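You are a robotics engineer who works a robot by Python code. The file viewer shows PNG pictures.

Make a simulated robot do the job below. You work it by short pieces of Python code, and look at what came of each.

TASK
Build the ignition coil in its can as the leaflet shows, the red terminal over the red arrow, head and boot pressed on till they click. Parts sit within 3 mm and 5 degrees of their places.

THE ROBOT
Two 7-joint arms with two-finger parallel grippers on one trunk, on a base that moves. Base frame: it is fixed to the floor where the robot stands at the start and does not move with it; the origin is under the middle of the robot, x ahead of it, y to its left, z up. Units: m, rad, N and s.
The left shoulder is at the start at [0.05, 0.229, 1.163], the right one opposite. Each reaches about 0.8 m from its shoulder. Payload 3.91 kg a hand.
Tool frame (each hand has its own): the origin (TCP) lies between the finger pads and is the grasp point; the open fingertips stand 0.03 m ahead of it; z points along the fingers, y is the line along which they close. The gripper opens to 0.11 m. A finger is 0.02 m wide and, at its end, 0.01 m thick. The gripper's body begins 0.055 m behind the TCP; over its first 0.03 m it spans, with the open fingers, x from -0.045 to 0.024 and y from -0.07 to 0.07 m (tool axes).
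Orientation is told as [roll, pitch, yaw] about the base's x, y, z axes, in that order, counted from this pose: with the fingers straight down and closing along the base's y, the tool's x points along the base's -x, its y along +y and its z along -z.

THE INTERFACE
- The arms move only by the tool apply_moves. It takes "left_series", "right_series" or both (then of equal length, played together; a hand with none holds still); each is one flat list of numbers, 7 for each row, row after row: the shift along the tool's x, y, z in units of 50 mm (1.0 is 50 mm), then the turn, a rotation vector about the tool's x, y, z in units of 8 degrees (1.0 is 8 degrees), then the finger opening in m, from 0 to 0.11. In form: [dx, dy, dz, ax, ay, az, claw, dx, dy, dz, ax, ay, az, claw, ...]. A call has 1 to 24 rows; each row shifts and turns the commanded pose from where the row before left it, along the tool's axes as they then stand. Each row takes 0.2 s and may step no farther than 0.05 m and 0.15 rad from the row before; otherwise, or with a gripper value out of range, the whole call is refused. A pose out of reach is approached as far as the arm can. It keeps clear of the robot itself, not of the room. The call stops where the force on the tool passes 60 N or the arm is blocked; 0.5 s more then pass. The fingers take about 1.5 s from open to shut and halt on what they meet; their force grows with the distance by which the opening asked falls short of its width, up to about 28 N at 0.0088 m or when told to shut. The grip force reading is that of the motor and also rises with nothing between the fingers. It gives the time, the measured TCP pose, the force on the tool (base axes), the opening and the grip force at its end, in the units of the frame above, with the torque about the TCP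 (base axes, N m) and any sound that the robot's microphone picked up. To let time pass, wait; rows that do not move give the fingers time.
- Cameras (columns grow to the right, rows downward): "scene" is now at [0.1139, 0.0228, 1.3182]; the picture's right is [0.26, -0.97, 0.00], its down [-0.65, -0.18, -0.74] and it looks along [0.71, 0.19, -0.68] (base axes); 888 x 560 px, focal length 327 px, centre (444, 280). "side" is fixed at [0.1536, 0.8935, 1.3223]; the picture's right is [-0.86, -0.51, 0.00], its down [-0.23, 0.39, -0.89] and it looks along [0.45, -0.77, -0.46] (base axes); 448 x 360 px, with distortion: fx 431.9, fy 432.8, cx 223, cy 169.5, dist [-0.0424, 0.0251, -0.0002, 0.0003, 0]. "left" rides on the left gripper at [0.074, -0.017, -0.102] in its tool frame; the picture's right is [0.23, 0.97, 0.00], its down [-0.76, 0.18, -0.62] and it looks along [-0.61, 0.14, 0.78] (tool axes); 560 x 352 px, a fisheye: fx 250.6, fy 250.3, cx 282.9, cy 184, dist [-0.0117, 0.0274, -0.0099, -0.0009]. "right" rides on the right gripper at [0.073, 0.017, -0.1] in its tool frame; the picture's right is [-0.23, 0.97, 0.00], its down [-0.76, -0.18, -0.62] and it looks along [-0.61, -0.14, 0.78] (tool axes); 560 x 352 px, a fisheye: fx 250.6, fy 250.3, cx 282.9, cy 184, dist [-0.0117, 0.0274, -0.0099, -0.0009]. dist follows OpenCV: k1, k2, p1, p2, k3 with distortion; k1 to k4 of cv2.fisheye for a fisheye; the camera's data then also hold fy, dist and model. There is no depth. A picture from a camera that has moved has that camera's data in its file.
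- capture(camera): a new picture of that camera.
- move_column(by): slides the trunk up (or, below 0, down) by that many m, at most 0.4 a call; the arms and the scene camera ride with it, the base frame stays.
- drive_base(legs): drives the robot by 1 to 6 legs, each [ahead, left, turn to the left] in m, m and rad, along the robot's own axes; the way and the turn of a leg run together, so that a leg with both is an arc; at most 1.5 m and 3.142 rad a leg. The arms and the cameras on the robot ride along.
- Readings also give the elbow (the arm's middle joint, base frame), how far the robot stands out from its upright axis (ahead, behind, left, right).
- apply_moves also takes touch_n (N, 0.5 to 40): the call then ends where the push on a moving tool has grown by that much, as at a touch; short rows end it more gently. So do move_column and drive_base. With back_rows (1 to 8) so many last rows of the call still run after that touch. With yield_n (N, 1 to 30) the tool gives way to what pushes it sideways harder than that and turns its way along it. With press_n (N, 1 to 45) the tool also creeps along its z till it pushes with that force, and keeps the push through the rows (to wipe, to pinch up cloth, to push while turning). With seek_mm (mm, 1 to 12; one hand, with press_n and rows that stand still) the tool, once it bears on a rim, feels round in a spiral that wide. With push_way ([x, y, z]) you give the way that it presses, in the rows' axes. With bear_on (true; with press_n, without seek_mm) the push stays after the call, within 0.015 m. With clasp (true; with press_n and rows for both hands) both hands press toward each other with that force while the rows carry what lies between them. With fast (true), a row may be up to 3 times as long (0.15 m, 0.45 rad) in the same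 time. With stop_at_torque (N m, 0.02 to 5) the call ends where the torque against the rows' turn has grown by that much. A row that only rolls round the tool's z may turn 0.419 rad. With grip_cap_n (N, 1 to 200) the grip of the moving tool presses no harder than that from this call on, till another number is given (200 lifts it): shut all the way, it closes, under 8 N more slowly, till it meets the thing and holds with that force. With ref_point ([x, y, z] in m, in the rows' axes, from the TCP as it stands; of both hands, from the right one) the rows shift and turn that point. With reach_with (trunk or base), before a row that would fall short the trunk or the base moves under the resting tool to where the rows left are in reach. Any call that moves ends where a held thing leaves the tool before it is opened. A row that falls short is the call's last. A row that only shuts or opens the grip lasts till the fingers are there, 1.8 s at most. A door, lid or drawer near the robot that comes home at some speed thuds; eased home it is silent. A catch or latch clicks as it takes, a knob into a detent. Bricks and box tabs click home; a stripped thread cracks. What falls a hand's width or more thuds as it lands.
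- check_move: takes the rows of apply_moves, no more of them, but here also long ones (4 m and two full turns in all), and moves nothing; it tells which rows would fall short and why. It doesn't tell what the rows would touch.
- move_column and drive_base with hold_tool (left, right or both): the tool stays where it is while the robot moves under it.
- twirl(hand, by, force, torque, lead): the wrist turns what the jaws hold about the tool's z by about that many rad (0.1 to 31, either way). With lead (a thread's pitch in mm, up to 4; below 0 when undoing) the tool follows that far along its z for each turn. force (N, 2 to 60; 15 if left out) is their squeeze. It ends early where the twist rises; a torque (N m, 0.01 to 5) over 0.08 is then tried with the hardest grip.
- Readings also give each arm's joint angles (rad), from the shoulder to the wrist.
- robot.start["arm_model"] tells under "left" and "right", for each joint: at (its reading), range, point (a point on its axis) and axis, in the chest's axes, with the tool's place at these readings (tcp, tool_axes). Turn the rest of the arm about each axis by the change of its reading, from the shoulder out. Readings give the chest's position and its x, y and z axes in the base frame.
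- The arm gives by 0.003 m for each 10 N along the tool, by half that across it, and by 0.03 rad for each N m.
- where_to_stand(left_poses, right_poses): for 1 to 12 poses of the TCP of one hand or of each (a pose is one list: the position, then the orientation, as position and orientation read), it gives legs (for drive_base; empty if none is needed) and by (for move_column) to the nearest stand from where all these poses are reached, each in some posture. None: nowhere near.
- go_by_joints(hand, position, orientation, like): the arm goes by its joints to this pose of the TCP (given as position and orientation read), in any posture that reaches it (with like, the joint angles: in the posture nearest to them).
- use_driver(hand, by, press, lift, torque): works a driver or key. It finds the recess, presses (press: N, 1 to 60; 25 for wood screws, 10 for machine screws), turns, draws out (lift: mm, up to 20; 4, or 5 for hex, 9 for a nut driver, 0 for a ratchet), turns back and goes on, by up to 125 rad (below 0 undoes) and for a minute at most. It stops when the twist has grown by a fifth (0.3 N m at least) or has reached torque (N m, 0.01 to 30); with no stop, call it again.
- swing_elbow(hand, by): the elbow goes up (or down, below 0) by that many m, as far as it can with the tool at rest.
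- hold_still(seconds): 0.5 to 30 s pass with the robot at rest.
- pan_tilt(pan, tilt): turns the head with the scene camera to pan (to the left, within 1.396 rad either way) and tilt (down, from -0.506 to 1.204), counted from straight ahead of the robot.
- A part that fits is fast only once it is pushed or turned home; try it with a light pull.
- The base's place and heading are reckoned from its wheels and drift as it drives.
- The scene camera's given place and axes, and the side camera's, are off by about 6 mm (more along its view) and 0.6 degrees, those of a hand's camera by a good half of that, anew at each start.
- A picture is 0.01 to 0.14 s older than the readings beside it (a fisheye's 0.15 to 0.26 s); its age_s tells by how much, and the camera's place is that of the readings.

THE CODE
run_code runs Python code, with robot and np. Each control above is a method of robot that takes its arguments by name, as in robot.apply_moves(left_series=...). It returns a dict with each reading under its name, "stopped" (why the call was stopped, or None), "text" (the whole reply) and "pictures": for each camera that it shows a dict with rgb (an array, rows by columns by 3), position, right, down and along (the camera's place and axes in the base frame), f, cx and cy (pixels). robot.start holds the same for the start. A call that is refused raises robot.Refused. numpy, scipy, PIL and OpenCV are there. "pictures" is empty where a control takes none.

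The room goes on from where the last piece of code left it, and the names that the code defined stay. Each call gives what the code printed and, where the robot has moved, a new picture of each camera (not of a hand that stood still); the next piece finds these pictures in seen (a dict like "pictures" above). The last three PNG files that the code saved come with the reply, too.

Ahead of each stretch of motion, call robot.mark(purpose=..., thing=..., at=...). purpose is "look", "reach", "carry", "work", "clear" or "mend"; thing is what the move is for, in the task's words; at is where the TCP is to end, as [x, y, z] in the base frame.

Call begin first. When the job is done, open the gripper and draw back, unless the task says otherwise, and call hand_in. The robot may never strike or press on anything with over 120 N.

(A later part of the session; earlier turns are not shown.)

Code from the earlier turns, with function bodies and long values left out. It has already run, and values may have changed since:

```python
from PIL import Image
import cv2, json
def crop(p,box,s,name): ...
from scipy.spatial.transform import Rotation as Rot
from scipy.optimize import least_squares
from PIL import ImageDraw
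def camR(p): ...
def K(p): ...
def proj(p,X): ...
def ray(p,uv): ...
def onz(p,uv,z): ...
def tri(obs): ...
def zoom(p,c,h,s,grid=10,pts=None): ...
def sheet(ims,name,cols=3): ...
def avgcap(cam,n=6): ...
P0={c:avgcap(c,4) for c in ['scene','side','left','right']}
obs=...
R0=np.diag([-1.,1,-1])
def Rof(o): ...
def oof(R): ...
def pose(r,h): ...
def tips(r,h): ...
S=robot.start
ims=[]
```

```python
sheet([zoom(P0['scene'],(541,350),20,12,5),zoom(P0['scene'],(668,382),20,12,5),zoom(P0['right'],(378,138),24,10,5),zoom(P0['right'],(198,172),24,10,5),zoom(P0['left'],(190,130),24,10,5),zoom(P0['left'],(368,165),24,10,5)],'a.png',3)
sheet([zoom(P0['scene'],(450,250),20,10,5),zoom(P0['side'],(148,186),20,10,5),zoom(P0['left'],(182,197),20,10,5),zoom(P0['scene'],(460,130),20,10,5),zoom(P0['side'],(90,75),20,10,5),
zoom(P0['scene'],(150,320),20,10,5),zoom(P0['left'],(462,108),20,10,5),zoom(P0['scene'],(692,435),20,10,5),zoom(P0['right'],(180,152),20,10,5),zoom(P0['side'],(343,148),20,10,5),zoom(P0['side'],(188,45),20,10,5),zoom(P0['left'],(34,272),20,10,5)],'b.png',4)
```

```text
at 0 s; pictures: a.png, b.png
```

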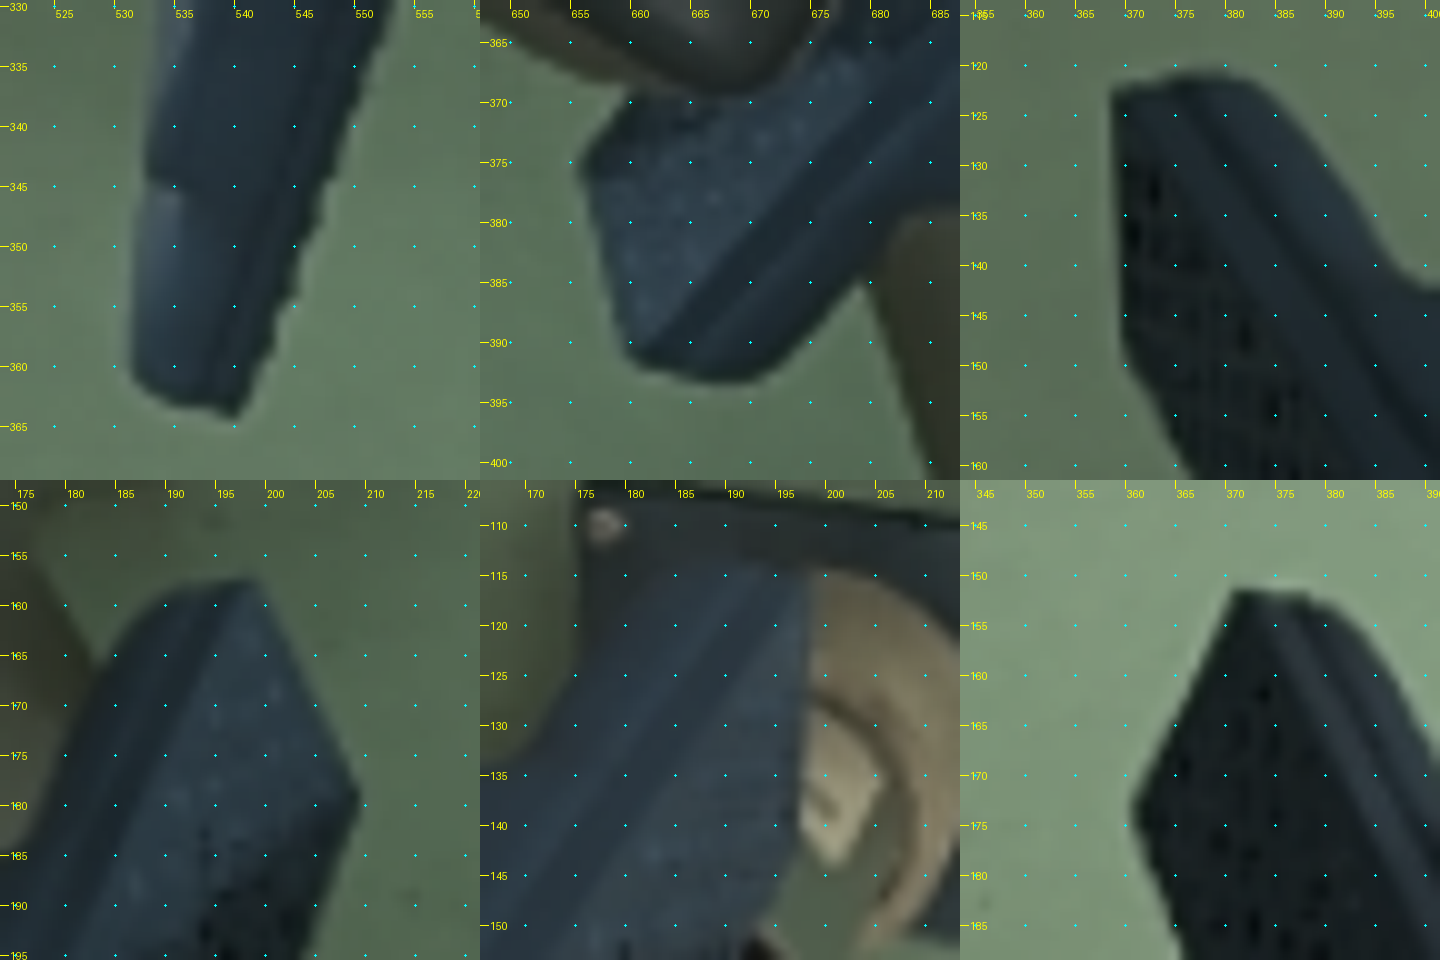

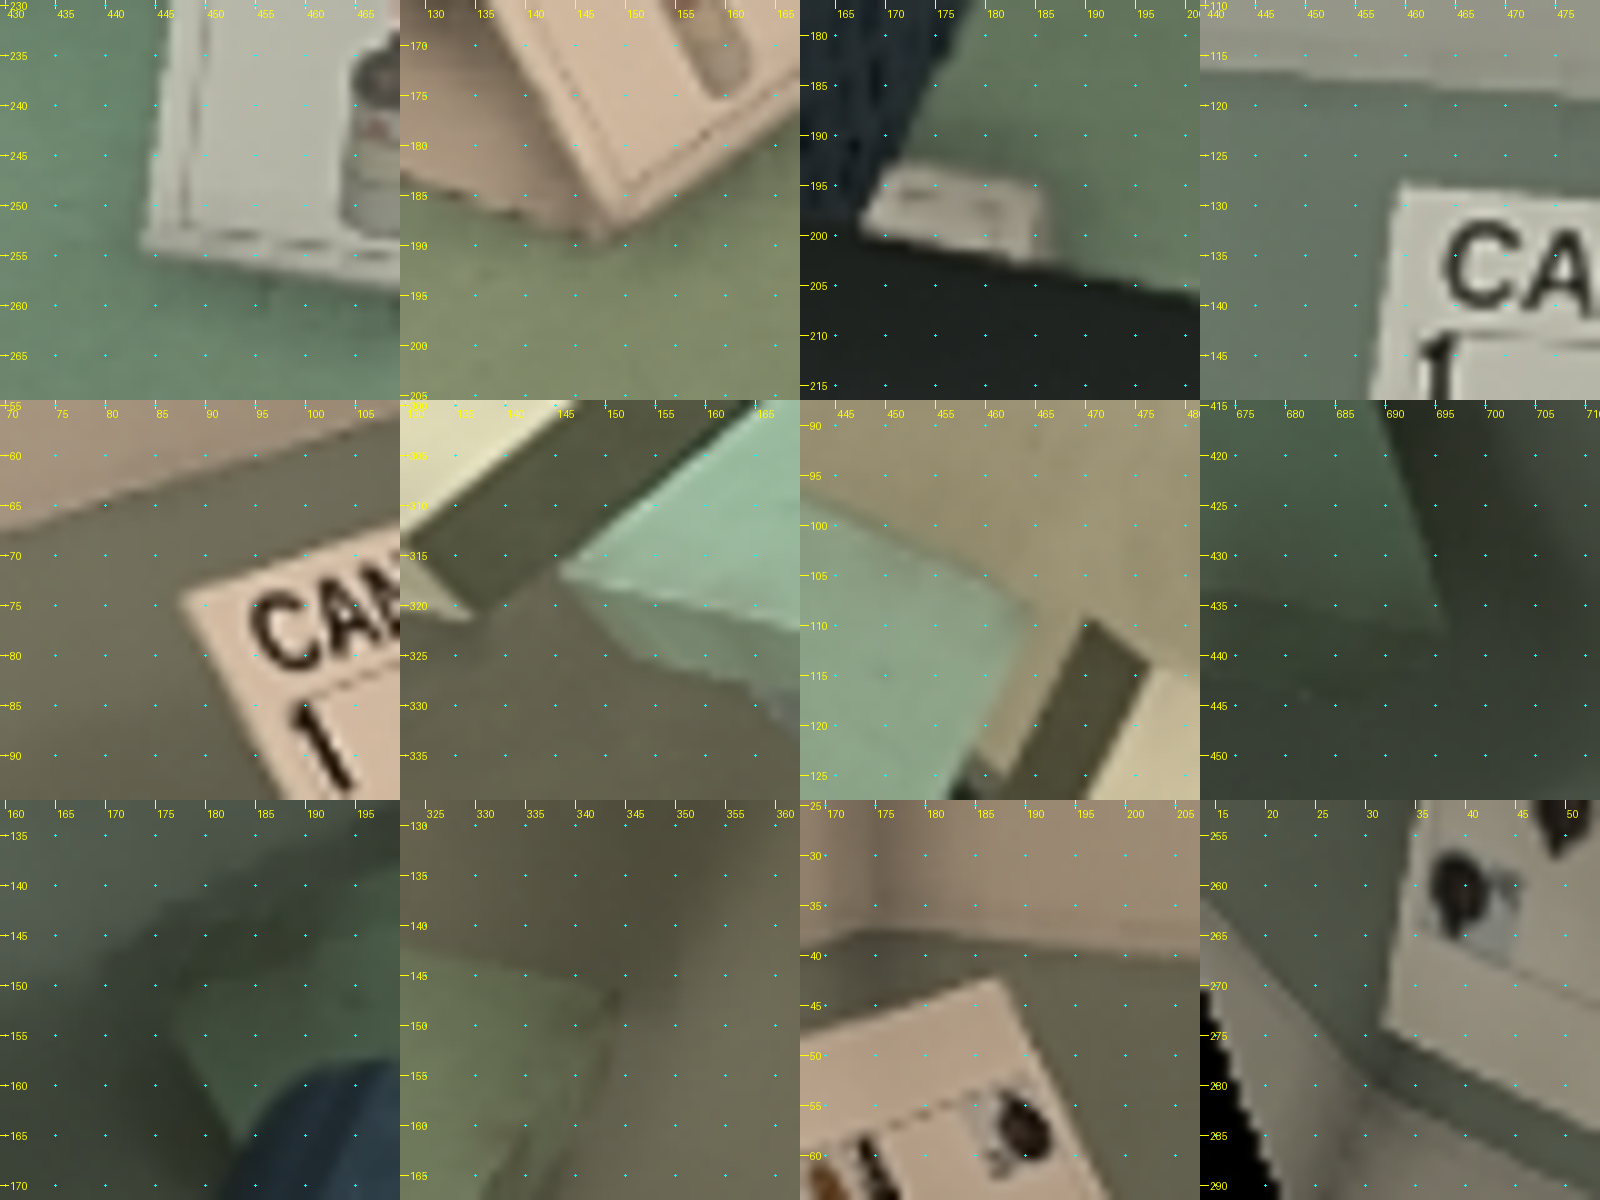

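```python
obs.update({
'leafBL':{'scene':(443.4,254.6),'side':(149.3,188.4),'left':(185.3,195)},
'leafTL':{'scene':(459.5,127.7),'side':(87.3,74.2)},
'leafTR':{'side':(187.3,42),'left':(31.5,274.2)},
'tabL':{'scene':(145,316.6),'left':(465,108)},
'tabR':{'scene':(696.5,438),'side':(343,146.5),'right':(176,152.3)},
'redtip':{'scene':(416,206.8),'side':(59.3,184.3)},
'bluetip':{'scene':(428,210.8),'side':(75.4,178.2)},
'tower':{'scene':(422,206),'side':(67,177.6)},
'boottop':{'side':(293.6,134.6),'left':(30.3,107.8),'right':(236.2,211.8)},
})
del obs['scrBR']
OBS=[]  # (name, cam, pic, uv, sigma)
for k,o in obs.items():
    for c,uv in o.items(): OBS.append((k,c,P0[c],uv,0.8 if k in('tabR','boottop','wtop') else 0.4))
FOBS=[] # (cam,pic,reading,hand,sx,sy,uv,sigma)
def F(c,p,r,h,sx,sy,uv,s=0.6): FOBS.append((c,p,r,h,sx,sy,uv,s))
F('scene',P0['scene'],S,'left',-1,1,(230.4,206.3));F('scene',P0['scene'],S,'left',1,1,(220.3,213.2));F('scene',P0['scene'],S,'left',1,-1,(293,226.3))
F('scene',P0['scene'],S,'right',1,1,(540.3,364.6));F('scene',P0['scene'],S,'right',1,-1,(659.5,391.8));F('scene',P0['scene'],S,'right',-1,-1,(655.5,375))
F('side',P0['side'],S,'left',-1,-1,(257,114.5));F('side',P0['side'],S,'left',1,-1,(268,116.7),1);F('side',P0['side'],S,'left',1,1,(233,141),1)
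F('side',P0['side'],S,'right',-1,-1,(369.3,90),1);F('side',P0['side'],S,'right',1,-1,(377.6,91.2),1);F('side',P0['side'],S,'right',1,1,(365.7,104.2),1)
F('right',P0['right'],S,'right',1,1,(368.5,122));F('right',P0['right'],S,'right',-1,1,(369.7,149));F('right',P0['right'],S,'right',1,-1,(199,157));F('right',P0['right'],S,'right',-1,-1,(209.8,179.4))
F('left',P0['left'],S,'left',1,1,(370.8,151.2));F('left',P0['left'],S,'left',-1,1,(360.2,173.3));F('left',P0['left'],S,'left',1,-1,(198.7,114.5));F('left',P0['left'],S,'left',-1,-1,(197.2,142.5),1)
CAMS=['scene','side','left','right']
CAL={c:np.zeros(6) for c in CAMS}
def fix(p,c,d=None):
    d=CAL[c] if d is None else d
    R=camR(p); U,_,Vt=np.linalg.svd(R); R=U@Vt
    q=dict(p); q['position']=np.array(p['position'])+R.T@d[:3]
    R2=Rot.from_rotvec(d[3:]).as_matrix().T@R
    q['right'],q['down'],q['along']=R2
    return q
def bundle(verbose=True,extra=None):
    global PT,FP
    names=sorted({o[0] for o in OBS})
    X0=[tri([(fix(o[2],o[1]),o[3]) for o in OBS if o[0]==n])[0] for n in names]
    x0=np.r_[np.concatenate([CAL[c] for c in CAMS]),0.01,0.03,0,np.ravel(X0)]
    def res(x,show=False):
        cal={c:x[6*i:6*i+6] for i,c in enumerate(CAMS)}; fw,fz,fo=x[24:27]; X=dict(zip(names,x[27:].reshape(-1,3)))
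        out=[];cache={}
        def g(p,c):
            if id(p) not in cache: cache[id(p)]=fix(p,c,cal[c])
            return cache[id(p)]
        for n,c,p,uv,s in OBS:
            e=proj(g(p,c),X[n])[0]-uv; out+=list(e/s)
            if show and np.abs(e).max()>1.5*s: print(' big',n,c,e.round(1))
        for c,p,r,h,sx,sy,uv,s in FOBS:
            t,R=pose(r,h); e=proj(g(p,c),t+R@[sx*fw,sy*(r[h+'_gripper_width']/2+fo),fz])[0]-uv; out+=list(e/s)
            if show and np.abs(e).max()>1.5*s: print(' bigF',c,h,sx,sy,e.round(1))
        for c in CAMS:
            k=1 if c in('scene','side') else .6
            out+=list(cal[c]/(k*np.array([.005,.005,.010,.008,.008,.008])))
        out+=[(fw-.01)/.001,(fz-.03)/.001,fo/.0005]
        if extra: out+=list(extra(X))
        return np.array(out)
    s=least_squares(res,x0,x_scale=0.01,loss='soft_l1',f_scale=2)
    x=s.x; sd=np.sqrt(np.diag(np.linalg.inv(s.jac.T@s.jac)))
    for i,c in enumerate(CAMS): CAL[c]=x[6*i:6*i+6]
    PT=dict(zip(names,x[27:].reshape(-1,3))); FP=x[24:27]
    if verbose:
        res(x,True); print('cost',s.cost,len(s.fun)-len(x),'finger',FP.round(4))
        for i,c in enumerate(CAMS): print(c,(CAL[c]*1000).round(1),(sd[6*i:6*i+6]*1000).round(1))
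        for i,n in enumerate(names): print(n,PT[n].round(4),(sd[27+3*i:30+3*i]*1000).round(1))
def ex(X): return [(X['scrFL'][2]-X['scrFR'][2])/.0002,(X['scrFL'][2]-X['scrBL'][2])/.0002,(X['wFL'][2]-X['wFR'][2])/.0002,(X['tabL'][2]-X['tabR'][2])/.0005]
bundle(extra=ex)
```

```text
big wFL side [-1.2  0. ]
cost 21.38883099829768 97 finger [0.0096 0.0304 0.0006]
scene [ -5.3  -8.1  13.    1.1  -3.9 -11.5] [1.3 1.4 0.9 3.  2.4 1.2]
side [ 0.4  0.6 -0.  -4.8  2.7 -5.2] [1.7 2.1 2.9 2.7 2.4 2.8]
left [ 0.1  2.  -4.8 -3.2 -4.  -2.7] [0.5 0.8 1.1 3.2 2.3 1.8]
right [  0.8  -2.1 -10.    0.8  -1.4  -0.3] [0.4 0.8 1.1 3.2 2.  1.6]
arrow [0.5553 0.2356 0.8994] [1.1 0.8 1.5]
bluetip [0.9103 0.2963 0.8309] [2.8 1.5 2.6]
boottop [ 0.5637 -0.21    0.8365] [2.6 2.5 3.1]
cantop [0.5814 0.2362 0.9015] [1.2 0.8 1.5]
instop [0.4843 0.4679 0.8185] [1.1 1.  1.7]
leafBL [0.7597 0.2071 0.8043] [2.2 1.1 2.3]
leafTL [0.9135 0.2134 1.0625] [2.5 1.2 2.1]
leafTR [ 0.9274 -0.2072  1.0634] [8.  8.8 3.4]
redtip [0.9203 0.3363 0.831 ] [2.9 1.5 2.6]
scrBL [0.6173 0.2809 0.8093] [1.5 1.  1.6]
scrFL [0.5414 0.2779 0.8093] [1.2 0.8 1.6]
scrFR [0.5446 0.1923 0.8093] [1.2 0.7 1.6]
tabL [0.3924 0.7472 0.7989] [1.5 3.5 3. ]
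tabR [ 0.4334 -0.2893  0.7989] [2.  2.3 3. ]
tower [0.9153 0.3157 0.8402] [2.8 1.5 2.6]
wFL [0.632  0.083  0.8053] [1.6 0.8 1.9]
wFR [0.6347 0.0332 0.8053] [1.6 0.8 1.9]
wtip [0.6578 0.0598 0.8897] [1.6 0.9 1.9]
wtop [0.6571 0.0599 0.873 ] [2.3 1.6 2.5]
at 0 s; pictures: none, as the robot has not moved
```

```python
from scipy.ndimage import map_coordinates, gaussian_filter1d
def circ(c,r,n=60,a=None):
    a=np.linspace(0,2*np.pi,n,endpoint=False) if a is None else np.asarray(a)
    return np.array(c)+r*np.stack([np.cos(a),np.sin(a),0*a],1)
def edges(q,c,r,a,w=2.0,sign=0,minc=12,chan=None):
    uv=proj(q,circ(c,r,a=a)); t=proj(q,circ(c,r,a=a+1e-3))-uv; n=np.stack([t[:,1],-t[:,0]],1); n/=np.linalg.norm(n,axis=1)[:,None]
    o=proj(q,circ(c,r*1.01,a=a))-uv; n*=np.sign((n*o).sum(1))[:,None]
    s=np.arange(-w-1,w+1.01,.1); im=q['rgb'].astype(float); out=[]
    for u,m in zip(uv,n):
        pts=u+s[:,None]*m
        pr=np.stack([map_coordinates(im[...,k],[pts[:,1],pts[:,0]],order=1) for k in range(3)],1)
        g=gaussian_filter1d(pr,5,axis=0,order=1,mode='nearest')*10
        gg=np.linalg.norm(g,axis=1) if sign==0 else sign*(g@(np.ones(3)/3**.5 if chan is None else np.array(chan)))
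        i=10+np.argmax(gg[10:-10])
        if gg[i]>minc and 10<i<len(s)-11: out.append(pts[i])
    return np.array(out)
def cres(q,E,c,r):
    P_=np.array([onz(q,e,c[2]) for e in E]); a=np.arctan2(P_[:,1]-c[1],P_[:,0]-c[0])
    uv=proj(q,circ(c,r,a=a)); t=proj(q,circ(c,r,a=a+1e-3))-uv; n=np.stack([t[:,1],-t[:,0]],1); n/=np.linalg.norm(n,axis=1)[:,None]
    return ((E-uv)*n).sum(1)
def fitc(q,c,r,a=None,fixr=False,**kw):
    a=np.radians(np.arange(0,360,6.)) if a is None else np.radians(a); c=np.array(c,float)
    for it in range(3):
        E=edges(q,c,r,a,**kw); r0=r
        s=least_squares(lambda x:np.r_[cres(q,E,[x[0],x[1],c[2]],x[2]),(x[2]-r0)*(1e6 if fixr else 0)],[c[0],c[1],r],x_scale=.001,loss='soft_l1',f_scale=.3)
        c[:2]=s.x[:2]; r=s.x[2]
    return c,r,E,np.std(s.fun)
Q={c:fix(P0[c],c) for c in CAMS}
for c in CAMS:
    cc,r,E,sd=fitc(Q[c],PT['instop'],.0215,sign=-1); print('ins',c,cc.round(4),round(r,4),len(E),round(sd,2))
for c in ['scene','side','right']:
    cc,r,E,sd=fitc(Q[c],PT['cantop'],.0235,sign=1); print('can in',c,cc.round(4),round(r,4),len(E),round(sd,2))
def ov(c,L): return np.vstack([proj(Q[c],circ(p,r,40)) for p,r in L])
hc=PT['tower'][:2];bc=PT['boottop'][:2];wc=PT['wtop'][:2]
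H=[([*hc,.808],.027),([*hc,.819],.027),([*hc,.842],.0085)]
B=[([*bc,.80],.014),([*bc,.822],.014),([*bc,.84],.006)]
W=[([*wc,.873],.02),([*wc,.815],.02),([*wc,.89],.006)]
C=[(PT['cantop'],.026),([*PT['cantop'][:2],.808],.036),([*PT['cantop'][:2],.84],.036)]
I=[(PT['instop'],.022),([*PT['instop'][:2],.8],.022)]
ims=[]
for L,cs,h in [(H,['scene','side'],20),(B,['side','right'],20),(W,['scene','side'],25),(C,['scene','side'],33),(I,['scene','side'],20)]:
    for c in cs:
        u=ov(c,L); ims.append(zoom(Q[c],u.mean(0),h,200//h,0,u))
sheet(ims,'a.png',4)
```

```text
ins scene [0.4844 0.4679 0.8185] 0.023 60 0.12
ins side [0.4843 0.4678 0.8185] 0.0229 60 0.13
ins left [0.4849 0.4681 0.8185] 0.023 60 0.14
ins right [0.4855 0.4698 0.8185] 0.023 60 0.14
can in scene [0.5812 0.2364 0.9015] 0.0227 60 0.24
can in side [0.5814 0.2371 0.9015] 0.0231 60 0.14
can in right [0.5825 0.2373 0.9015] 0.0228 60 0.19
at 0 s; pictures: a.png
```

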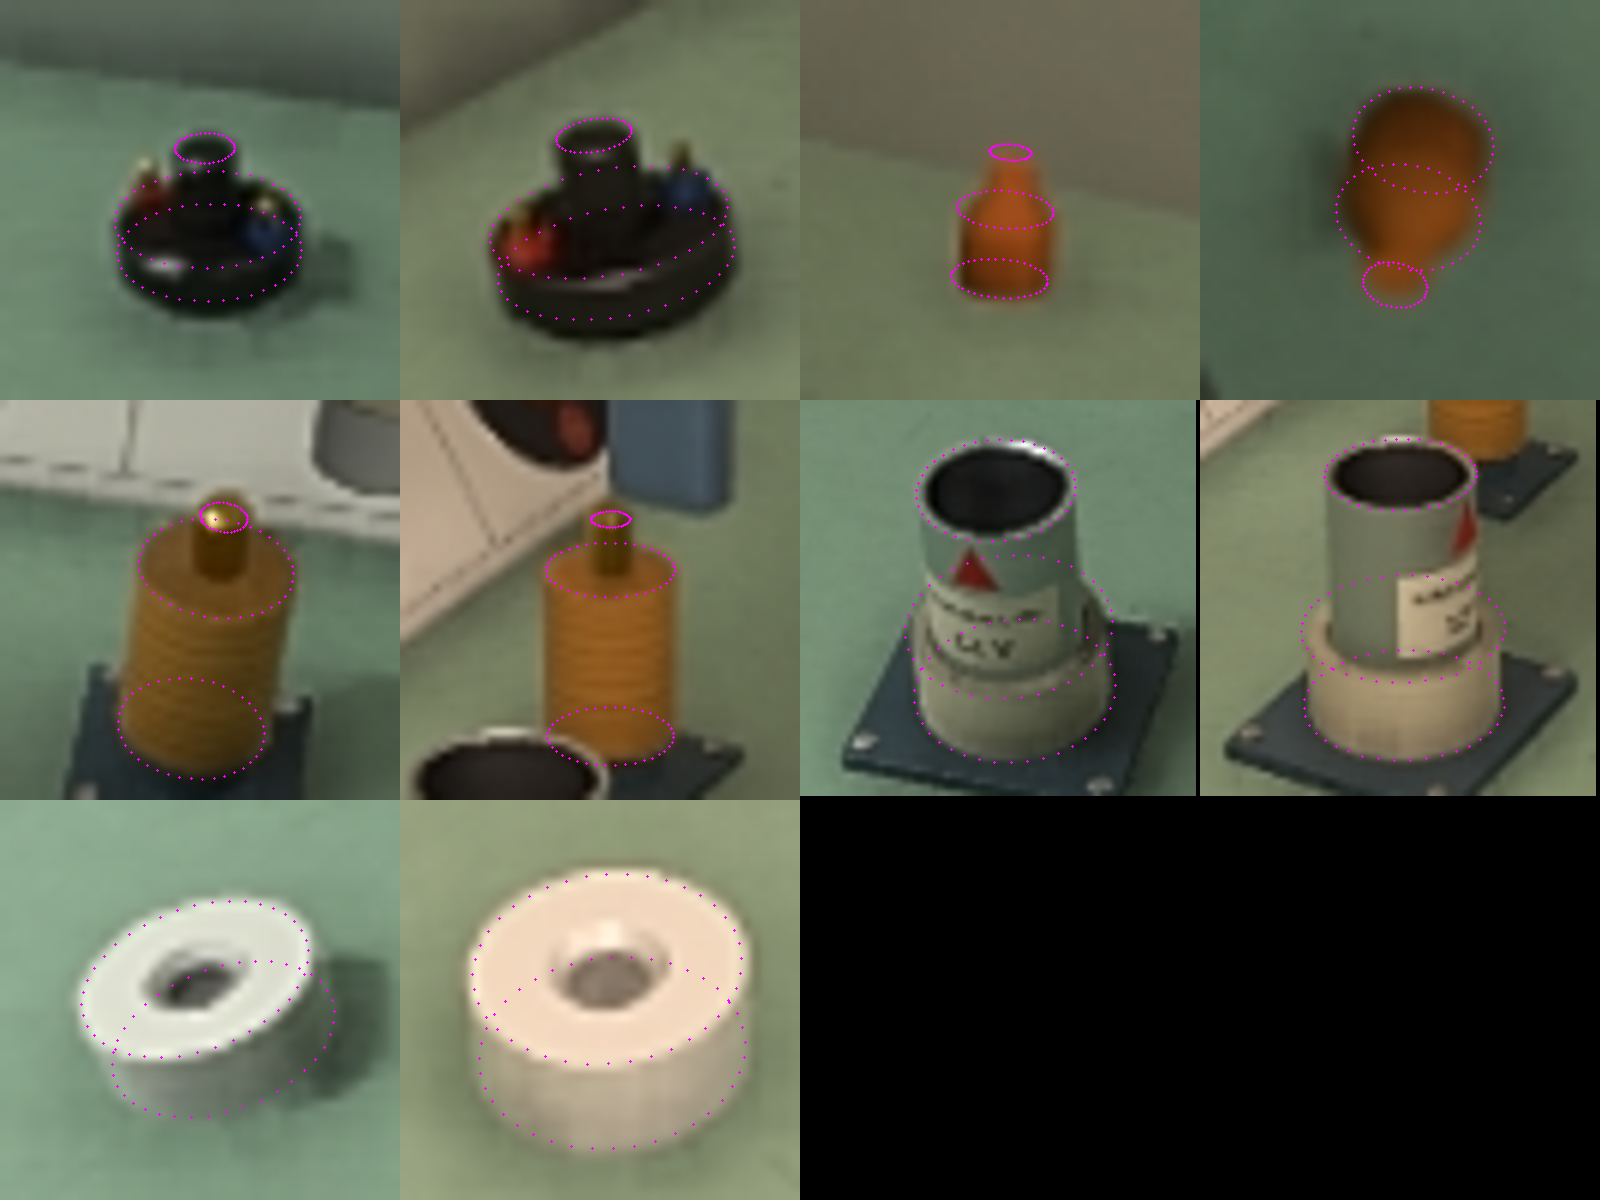

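```python
crop(P0['side'],(0,0,448,360),3,'a.png')
crop(P0['scene'],(100,280,740,560),2,'b.png')
crop(P0['right'],(100,0,560,180),3,'c.png')
def wts(**k):
    r=robot.where_to_stand(**k); print({a:b for a,b in r.items() if a not in('pictures','text')} if r else r)
ins=[.4845,.468,.838,0,0,0]; can=[.5814,.2365,.94,0,0,0]; wnd=[.657,.06,.905,0,0,0]; head=[.915,.316,.835,0,0,-0.25]; boot=[.563,-.21,.835,0,0,0]
wts(left_poses=[ins,can])
wts(left_poses=[wnd,can])
wts(right_poses=[wnd,can])
wts(left_poses=[head])
wts(left_poses=[head,ins,can,wnd])
wts(left_poses=[head,ins,can],right_poses=[wnd,can,boot])
for pt in (.3,.5,.8):
    wts(left_poses=[[.915,.316,.835,0,-pt,-0.25]])
print(S['text'])
```

```text
{'stopped': None, 'legs': [[0.075, 0.0, 0.0]], 'by': 0.0}
{'stopped': None, 'legs': [[0.15, 0.0, 0.0]], 'by': 0.0}
{'stopped': None, 'legs': [[0.15, 0.15, 0.0]], 'by': 0.0}
{'stopped': None, 'legs': [[0.225, 0.15, 0.0], [0.0, 0.0, -0.524]], 'by': -0.1}
{'stopped': None, 'legs': [[0.225, 0.075, 0.0], [0.0, 0.0, -0.524]], 'by': -0.2}
{'stopped': None, 'legs': None, 'by': None}
{'stopped': None, 'legs': [[0.225, 0.075, 0.0], [0.0, 0.0, -0.524]], 'by': -0.1}
{'stopped': None, 'legs': [[0.225, 0.075, 0.0], [0.0, 0.0, -0.524]], 'by': 0.0}
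{'stopped': None, 'legs': [[0.225, 0.0, 0.0], [0.0, 0.0, -0.262]], 'by': -0.1}
time: 0.0
left_position: [0.4239, 0.3657, 1.1162]
left_orientation: [-0.001, 0.0, 0.002]
left_contact_force: [-0.3, 0.2, -0.1]
left_wrist_torque: [0.02, -0.01, 0.0]
left_gripper_width: 0.11
left_grip_force: 0.0
left_joint angles: [-0.475, 2.154, 0.578, 1.744, 2.079, -1.508, 0.457]
left_elbow: [0.1459, 0.48, 1.3158]
right_position: [0.3451, -0.0695, 1.0575]
right_orientation: [0.0, -0.001, 0.001]
right_contact_force: [-0.3, 1.0, 0.9]
right_wrist_torque: [-0.03, 0.0, 0.02]
right_gripper_width: 0.11
right_grip_force: 0.0
right_joint angles: [2.618, 0.202, -2.391, 2.072, -0.644, 0.895, -2.079]
right_elbow: [0.2144, -0.2779, 1.4228]
trunk travel left (down, up): [-0.383, 0.12]
robot x, y, heading: [-0.0033, 0.0021, -0.003]
stands out: [0.47, 0.295, 0.554, 0.344]
chest position: [0.0003, -0.0006, 1.1647]
chest axes: [[1.0, 0.0, 0.0], [0.0, 1.0, 0.0], [0.0, 0.0, 1.0]]
head pan, tilt: [0.264, 0.742]
at 0 s; pictures: scene, side, a.png, b.png, c.png
```

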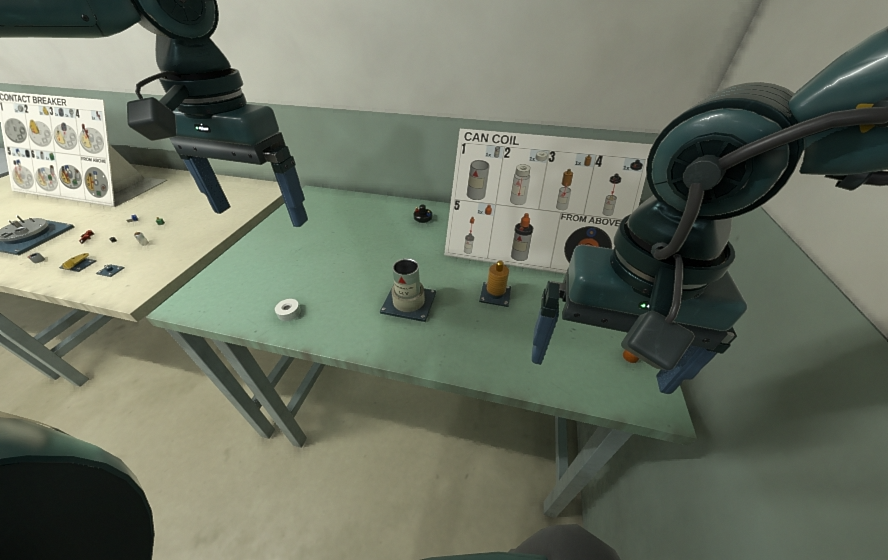

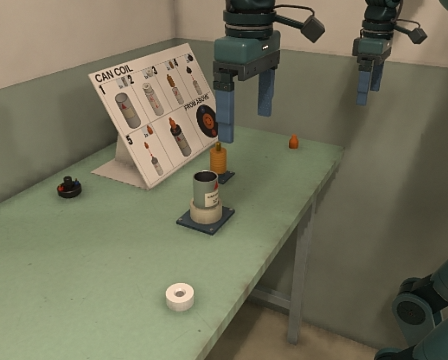

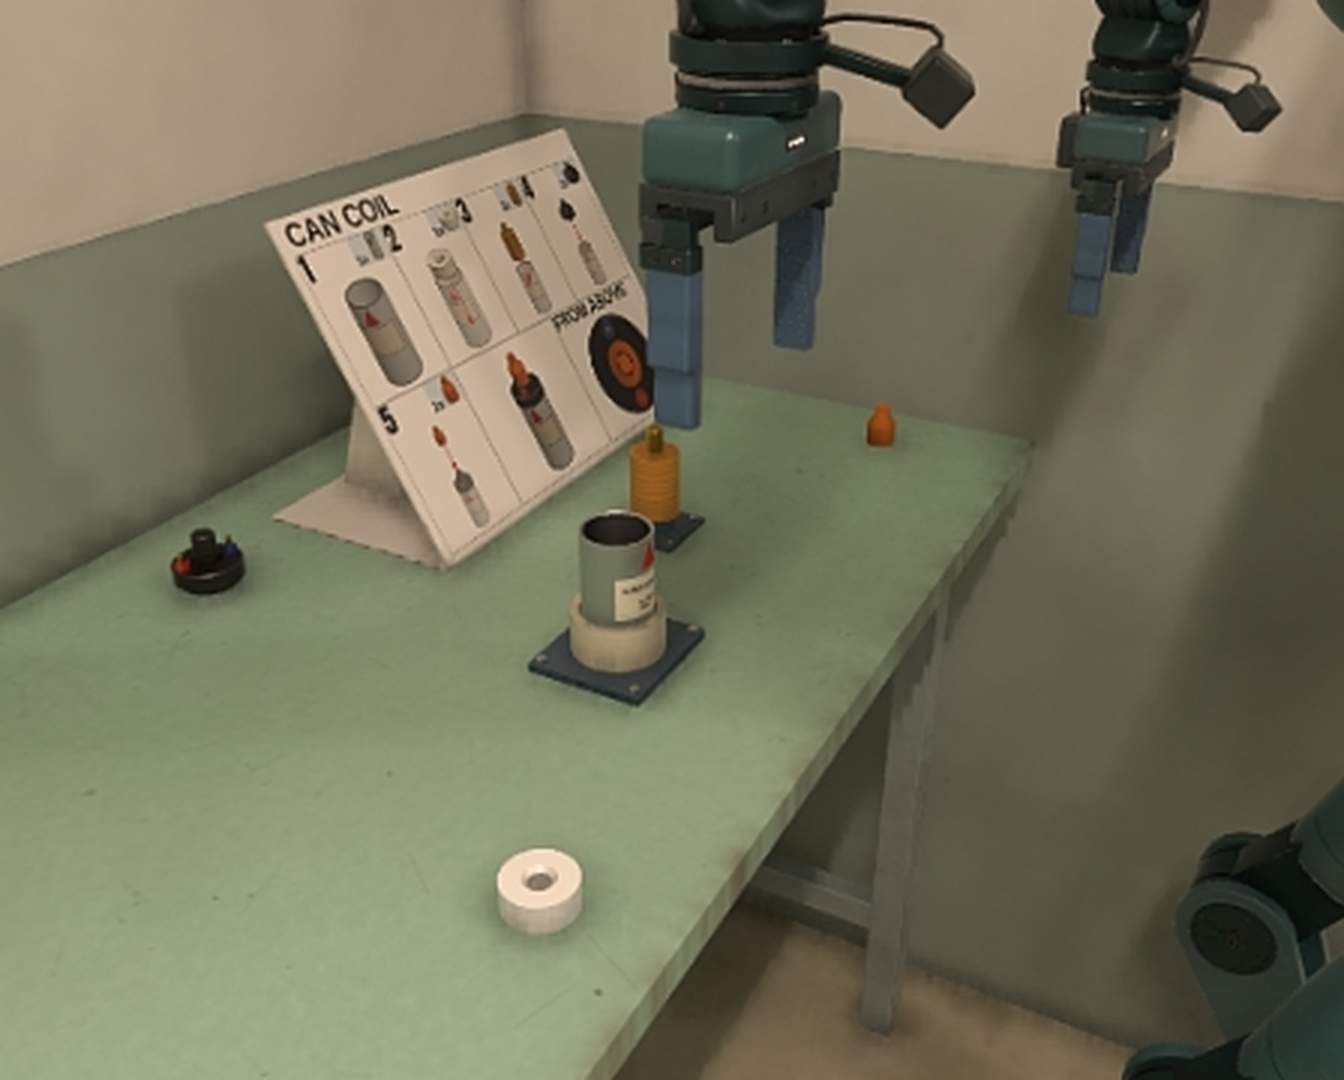

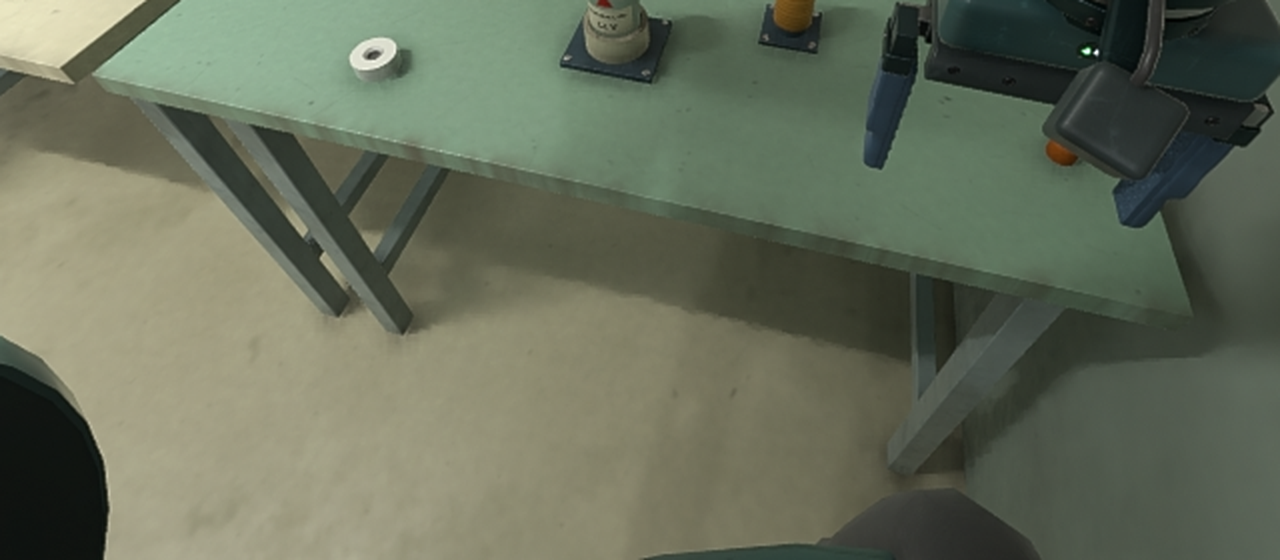

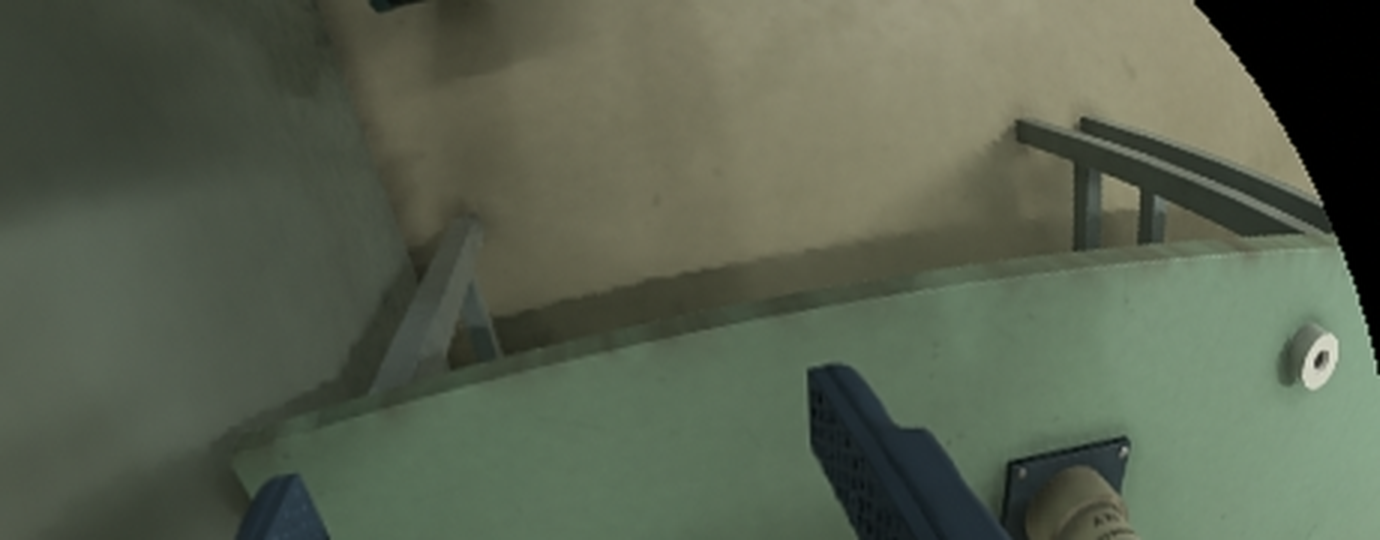

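```python
q=Q['scene']
for n,uv,z in [('wall1',(582.5,515),0),('wall2',(578,425),0),('legR',(552,516),0),('legL',(302,446),0),('tabBL',(290,186),.8),('tabBR',(762,208),.8)]:
    print(n,onz(q,uv,z).round(3))
q=Q['right']
for n,uv,z in [('wall1',(238,88),0),('wall2',(212,10),0),('legR',(256,72),0),('legL',(440,42),0),('base',(228,3),0.1)]:
    print(n,onz(q,uv,z).round(3))
q=Q['side']
for n,uv,z in [('wall1',(305,324),0),('wall2',(373,350),0),('legR',(293,343),0),('tabback',(0,203),.8),('leafstand',(91,172),.8)]:
    print(n,onz(q,uv,z).round(3))
for uv in [(392,305),(410,312),(430,272),(376,356),(447,320),(440,3)]:
    d=ray(q,uv)
    print(uv,[(q['position']+d*(y-q['position'][1])/d[1]).round(3) for y in(.15,.08,0,-.08)])
print(tri([(Q['scene'],(690,135)),(Q['side'],(175,37.5))]))
AM=S['arm_model']
def fk(h,qj,all=False):
    m=AM[h]; R=np.eye(3); t=np.zeros(3); pts=[]
    for i in range(7):
        p=np.array(m['point'][i]); a=np.array(m['axis'][i]); a/=np.linalg.norm(a)
        pts.append(R@p+t)
        Ri=Rot.from_rotvec(a*(qj[i]-m['at'][i])).as_matrix()
        t=R@(p-Ri@p)+t; R=R@Ri
    T=R@np.array(m['tcp'])+t; A=R@np.array(m['tool_axes']).T
    return (T,A,np.array(pts)) if all else (T,A)
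for e in (0.035,.3,.5,.8,1,1.5,2,2.5):
    qq=np.array(AM['left']['at']);qq[3]=e; T,A,pts=fk('left',qq,True); print(e,np.linalg.norm(pts[5]-pts[1]).round(3))
```

```text
wall1 [ 0.521 -0.347  0.   ]
wall2 [ 0.832 -0.339  0.   ]
legR [ 0.491 -0.249  0.   ]
legL [ 0.459  0.682 -0.   ]
tabBL [0.983 0.813 0.8  ]
tabBR [ 1.267 -0.682  0.8  ]
wall1 [ 0.549 -0.339  0.   ]
wall2 [ 0.151 -0.344  0.   ]
legR [ 0.495 -0.234  0.   ]
legL [0.47  0.694 0.   ]
base [ 0.154 -0.249  0.1  ]
wall1 [ 0.492 -0.334  0.   ]
wall2 [ 0.227 -0.344  0.   ]
legR [ 0.497 -0.223  0.   ]
tabback [1.016 0.432 0.8  ]
leafstand [0.95  0.213 0.8  ]
(392, 305) [array([0.183, 0.15 , 0.671]), array([0.186, 0.08 , 0.61 ]), array([ 0.189, -0.   ,  0.54 ]), array([ 0.192, -0.08 ,  0.469])]
(410, 312) [array([0.147, 0.15 , 0.67 ]), array([0.147, 0.08 , 0.608]), array([0.146, 0.   , 0.538]), array([ 0.146, -0.08 ,  0.468])]
(430, 272) [array([0.133, 0.15 , 0.78 ]), array([0.131, 0.08 , 0.729]), array([0.129, 0.   , 0.671]), array([ 0.127, -0.08 ,  0.612])]
(376, 356) [array([0.189, 0.15 , 0.514]), array([0.192, 0.08 , 0.438]), array([0.196, 0.   , 0.351]), array([ 0.2  , -0.08 ,  0.264])]
(447, 320) [array([0.081, 0.15 , 0.683]), array([0.074, 0.08 , 0.622]), array([0.066, 0.   , 0.554]), array([ 0.059, -0.08 ,  0.485])]
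(440, 3) [array([0.219, 0.15 , 1.252]), array([0.225, 0.08 , 1.246]), array([0.232, 0.   , 1.238]), array([ 0.239, -0.08 ,  1.231])]
(array([ 1.0513    , -0.3113434 ,  1.05064692]), [array([-0.4,  1. ]), array([-0.1, -0.6])])
0.035 0.611
0.3 0.609
0.5 0.601
0.8 0.577
1 0.555
1.5 0.474
2 0.363
2.5 0.23
at 0 s; pictures: none, as the robot has not moved
```

```python
U=0.05; AU=np.radians(8)
def rowto(p0,Ra,p1,Rb,g):
    return list(Ra.T@(np.array(p1)-p0)/U)+list(Rot.from_matrix(Ra.T@Rb).as_rotvec()/AU)+[g]
def Ry(yaw): return Rof([0,0,np.radians(yaw)])
p,R=pose(S,'left')
for x in (.56,.58,.60,.62,.64):
    r=robot.check_move(left_series=rowto(p,R,[x,.229,.85],Ry(-70),.11)); print(x,r['text'])
for x in (.58,.60,.62,.64):
    r=robot.check_move(left_series=rowto(p,R,[x,.236,.94],Ry(0),.11)); print(x,r['text'])
print(r.keys())
```

```text
0.56 left hand would fall short: row 1 (row 1: joint 1, 2 at its end (1 is at the shoulder); short by 0.08 m and 0.297 rad; another posture of the arm reaches the last pose; with reach_with the robot looks for a place from which the rows are in reach)
0.58 left hand would fall short: row 1 (row 1: joint 1, 2 at its end (1 is at the shoulder); short by 0.095 m and 0.349 rad; another posture of the arm reaches the last pose; with reach_with the robot looks for a place from which the rows are in reach)
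0.6 left hand would fall short: row 1 (row 1: joint 1, 2 at its end (1 is at the shoulder); short by 0.11 m and 0.401 rad; another posture of the arm reaches the last pose; with reach_with the robot looks for a place from which the rows are in reach)
0.62 left hand would fall short: row 1 (row 1: joint 1, 2 at its end (1 is at the shoulder); short by 0.127 m and 0.419 rad; another posture of the arm reaches the last pose; with reach_with the robot looks for a place from which the rows are in reach)
0.64 left hand would fall short: row 1 (row 1: joint 1, 2 at its end (1 is at the shoulder); short by 0.143 m and 0.471 rad; another posture of the arm reaches the last pose; with reach_with the robot looks for a place from which the rows are in reach)
0.58 left hand would fall short: row 1 (row 1: joint 1, 2 at its end (1 is at the shoulder); short by 0.047 m and 0.0 rad; another posture of the arm reaches the last pose; with reach_with the robot looks for a place from which the rows are in reach)
0.6 left hand would fall short: row 1 (row 1: joint 1, 2 at its end (1 is at the shoulder); short by 0.064 m and 0.0 rad; another posture of the arm reaches the last pose; with reach_with the robot looks for a place from which the rows are in reach)
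0.62 left hand would fall short: row 1 (row 1: joint 1, 2 at its end (1 is at the shoulder); short by 0.082 m and 0.0 rad; another posture of the arm reaches the last pose; with reach_with the robot looks for a place from which the rows are in reach)
0.64 left hand would fall short: row 1 (row 1: joint 1, 2 at its end (1 is at the shoulder); short by 0.099 m and 0.0 rad; another posture of the arm reaches the last pose; with reach_with the robot looks for a place from which the rows are in reach)
dict_keys(['stopped', 'text', 'left hand would fall short', 'pictures'])
at 0 s; pictures: scene, side
```

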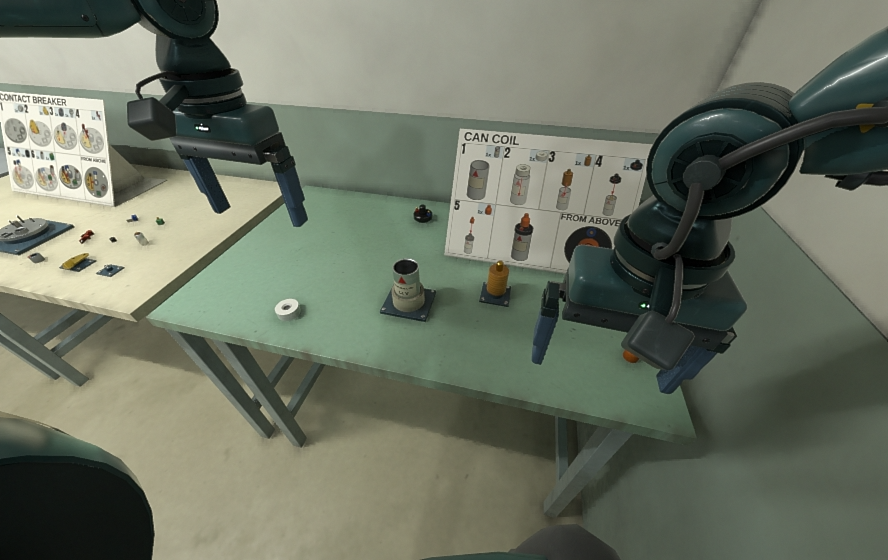

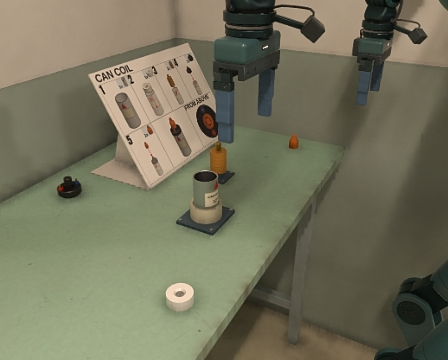

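```python
def loc(st,P_,yaw):
    bx,by,th,dz=st; Rz=Rot.from_euler('z',np.radians(th)).as_matrix()
    return Rz.T@(np.array(P_)-[bx,by,dz]),Ry(yaw-th)
def chk(h,wps,r0=None):
    p,R=pose(r0 or S,h); rows=[]
    for p1,R1 in wps:
        rows+=rowto(p,R,p1,R1,.08); p,R=np.array(p1),R1
    return robot.check_move(**{h+'_series':rows})['text']
A=(.15,.17,0,0)
LA=lambda A:[loc(A,[.4845,.468,.90],25),loc(A,[.4845,.468,.838],25),loc(A,[.4845,.468,.96],25),loc(A,[.5814,.2365,.96],25),loc(A,[.5814,.2365,.93],25),loc(A,[.6,.45,1.02],-30)]
RA=lambda A:[loc(A,[.657,.06,.97],0),loc(A,[.657,.06,.905],0),loc(A,[.657,.06,1.03],0),loc(A,[.5814,.2365,1.03],0),loc(A,[.5814,.2365,.92],0),loc(A,[.55,0.05,1.0],0)]
for A in [(.15,.17,0,0),(.15,.2,0,0),(.15,.2,0,-.1),(.12,.22,0,0),(.12,.2,-10,0)]:
    print(A,chk('left',LA(A)),'|',chk('right',RA(A)))
A=(.15,.2,0,0)
for B in [(.23,.27,-30,0),(.23,.27,-30,-.1),(.22,.25,-40,-.1),(.22,.25,-40,-.15),(.22,.28,-45,-.15)]:
    LB=[loc(B,[.915,.316,.90],-104),loc(B,[.915,.316,.85],-104),loc(B,[.9,.316,.96],-104),loc(B,[.5814,.2365,.98],2),loc(B,[.5814,.2365,.94],2)]
    RB=[loc(B,[.563,-.21,.9],-30),loc(B,[.563,-.21,.835],-30),loc(B,[.563,-.21,.99],-30),loc(B,[.5814,.2365,.99],-20),loc(B,[.5814,.2365,.95],-20)]
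    print(B,chk('left',LA(A)+LB),'|',chk('right',RA(A)+RB))
```

```text
(0.15, 0.17, 0, 0) left hand would fall short: row 4, 5, 6 (row 4: joint 1, 2 at its end (1 is at the shoulder); short by 0.063 m and 0.0 rad; another posture of the arm reaches the last pose; with reach_with the robot looks for a place from which the rows are in reach) | every row is in reach
(0.15, 0.2, 0, 0) left hand would fall short: row 4, 5, 6 (row 4: joint 1, 2 at its end (1 is at the shoulder); short by 0.091 m and 0.0 rad; another posture of the arm reaches the last pose; with reach_with the robot looks for a place from which the rows are in reach) | every row is in reach
(0.15, 0.2, 0, -0.1) left hand would fall short: row 4, 5, 6 (row 4: joint 1, 2 at its end (1 is at the shoulder); short by 0.071 m and 0.0 rad; another posture of the arm reaches the last pose; with reach_with the robot looks for a place from which the rows are in reach) | every row is in reach
(0.12, 0.22, 0, 0) left hand would fall short: row 4, 5, 6 (row 4: joint 1, 2 at its end (1 is at the shoulder); short by 0.12 m and 0.0 rad; another posture of the arm reaches the last pose; with reach_with the robot looks for a place from which the rows are in reach) | every row is in reach
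(0.12, 0.2, -10, 0) left hand would fall short: row 4, 5, 6 (row 4: joint 1, 2 at its end (1 is at the shoulder); short by 0.025 m and 0.0 rad; another posture of the arm reaches the last pose; with reach_with the robot looks for a place from which the rows are in reach) | every row is in reach
(0.23, 0.27, -30, 0) left hand would fall short: row 4, 5, 6, 7, 8, 9 (row 4: joint 1, 2 at its end (1 is at the shoulder); short by 0.091 m and 0.0 rad; another posture of the arm reaches the last pose; with reach_with the robot looks for a place from which the rows are in reach) | every row is in reach
(0.23, 0.27, -30, -0.1) left hand would fall short: row 4, 5, 6 (row 4: joint 1, 2 at its end (1 is at the shoulder); short by 0.091 m and 0.0 rad; another posture of the arm reaches the last pose; with reach_with the robot looks for a place from which the rows are in reach) | every row is in reach
(0.22, 0.25, -40, -0.1) left hand would fall short: row 4, 5, 6 (row 4: joint 1, 2 at its end (1 is at the shoulder); short by 0.091 m and 0.0 rad; another posture of the arm reaches the last pose; with reach_with the robot looks for a place from which the rows are in reach) | right hand would fall short: row 10, 11 (row 10: joint 2 at its end (1 is at the shoulder); short by 0.011 m and 0.0 rad; no clear posture reaches the last pose from here; it does with the base 0.0 m ahead and 0.1 to the left; it does with the tool turned by [0.105, 0.244, 0.0] rad about the base axes; with reach_with the robot looks for a place from which the rows are in reach)
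(0.22, 0.25, -40, -0.15) left hand would fall short: row 4, 5, 6 (row 4: joint 1, 2 at its end (1 is at the shoulder); short by 0.091 m and 0.0 rad; another posture of the arm reaches the last pose; with reach_with the robot looks for a place from which the rows are in reach) | right hand would fall short: row 10, 11 (row 10: the arm would meet the robot's body; short by 0.038 m and 0.017 rad; no clear posture reaches the last pose from here; it does with the base 0.0 m ahead and 0.1 to the left; it does with the tool turned by [0.105, 0.244, 0.0] rad about the base axes; with reach_with the robot looks for a place from which the rows are in reach)
(0.22, 0.28, -45, -0.15) left hand would fall short: row 4, 5, 6 (row 4: joint 1, 2 at its end (1 is at the shoulder); short by 0.091 m and 0.0 rad; another posture of the arm reaches the last pose; with reach_with the robot looks for a place from which the rows are in reach) | right hand would fall short: row 10, 11 (row 10: joint 2 at its end (1 is at the shoulder); short by 0.025 m and 0.017 rad; no clear posture reaches the last pose from here; it does with the base 0.0 m ahead and 0.1 to the left; it does with the tool turned by [0.087, 0.244, 0.0] rad about the base axes; with reach_with the robot looks for a place from which the rows are in reach)
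at 0 s; pictures: scene, side
```

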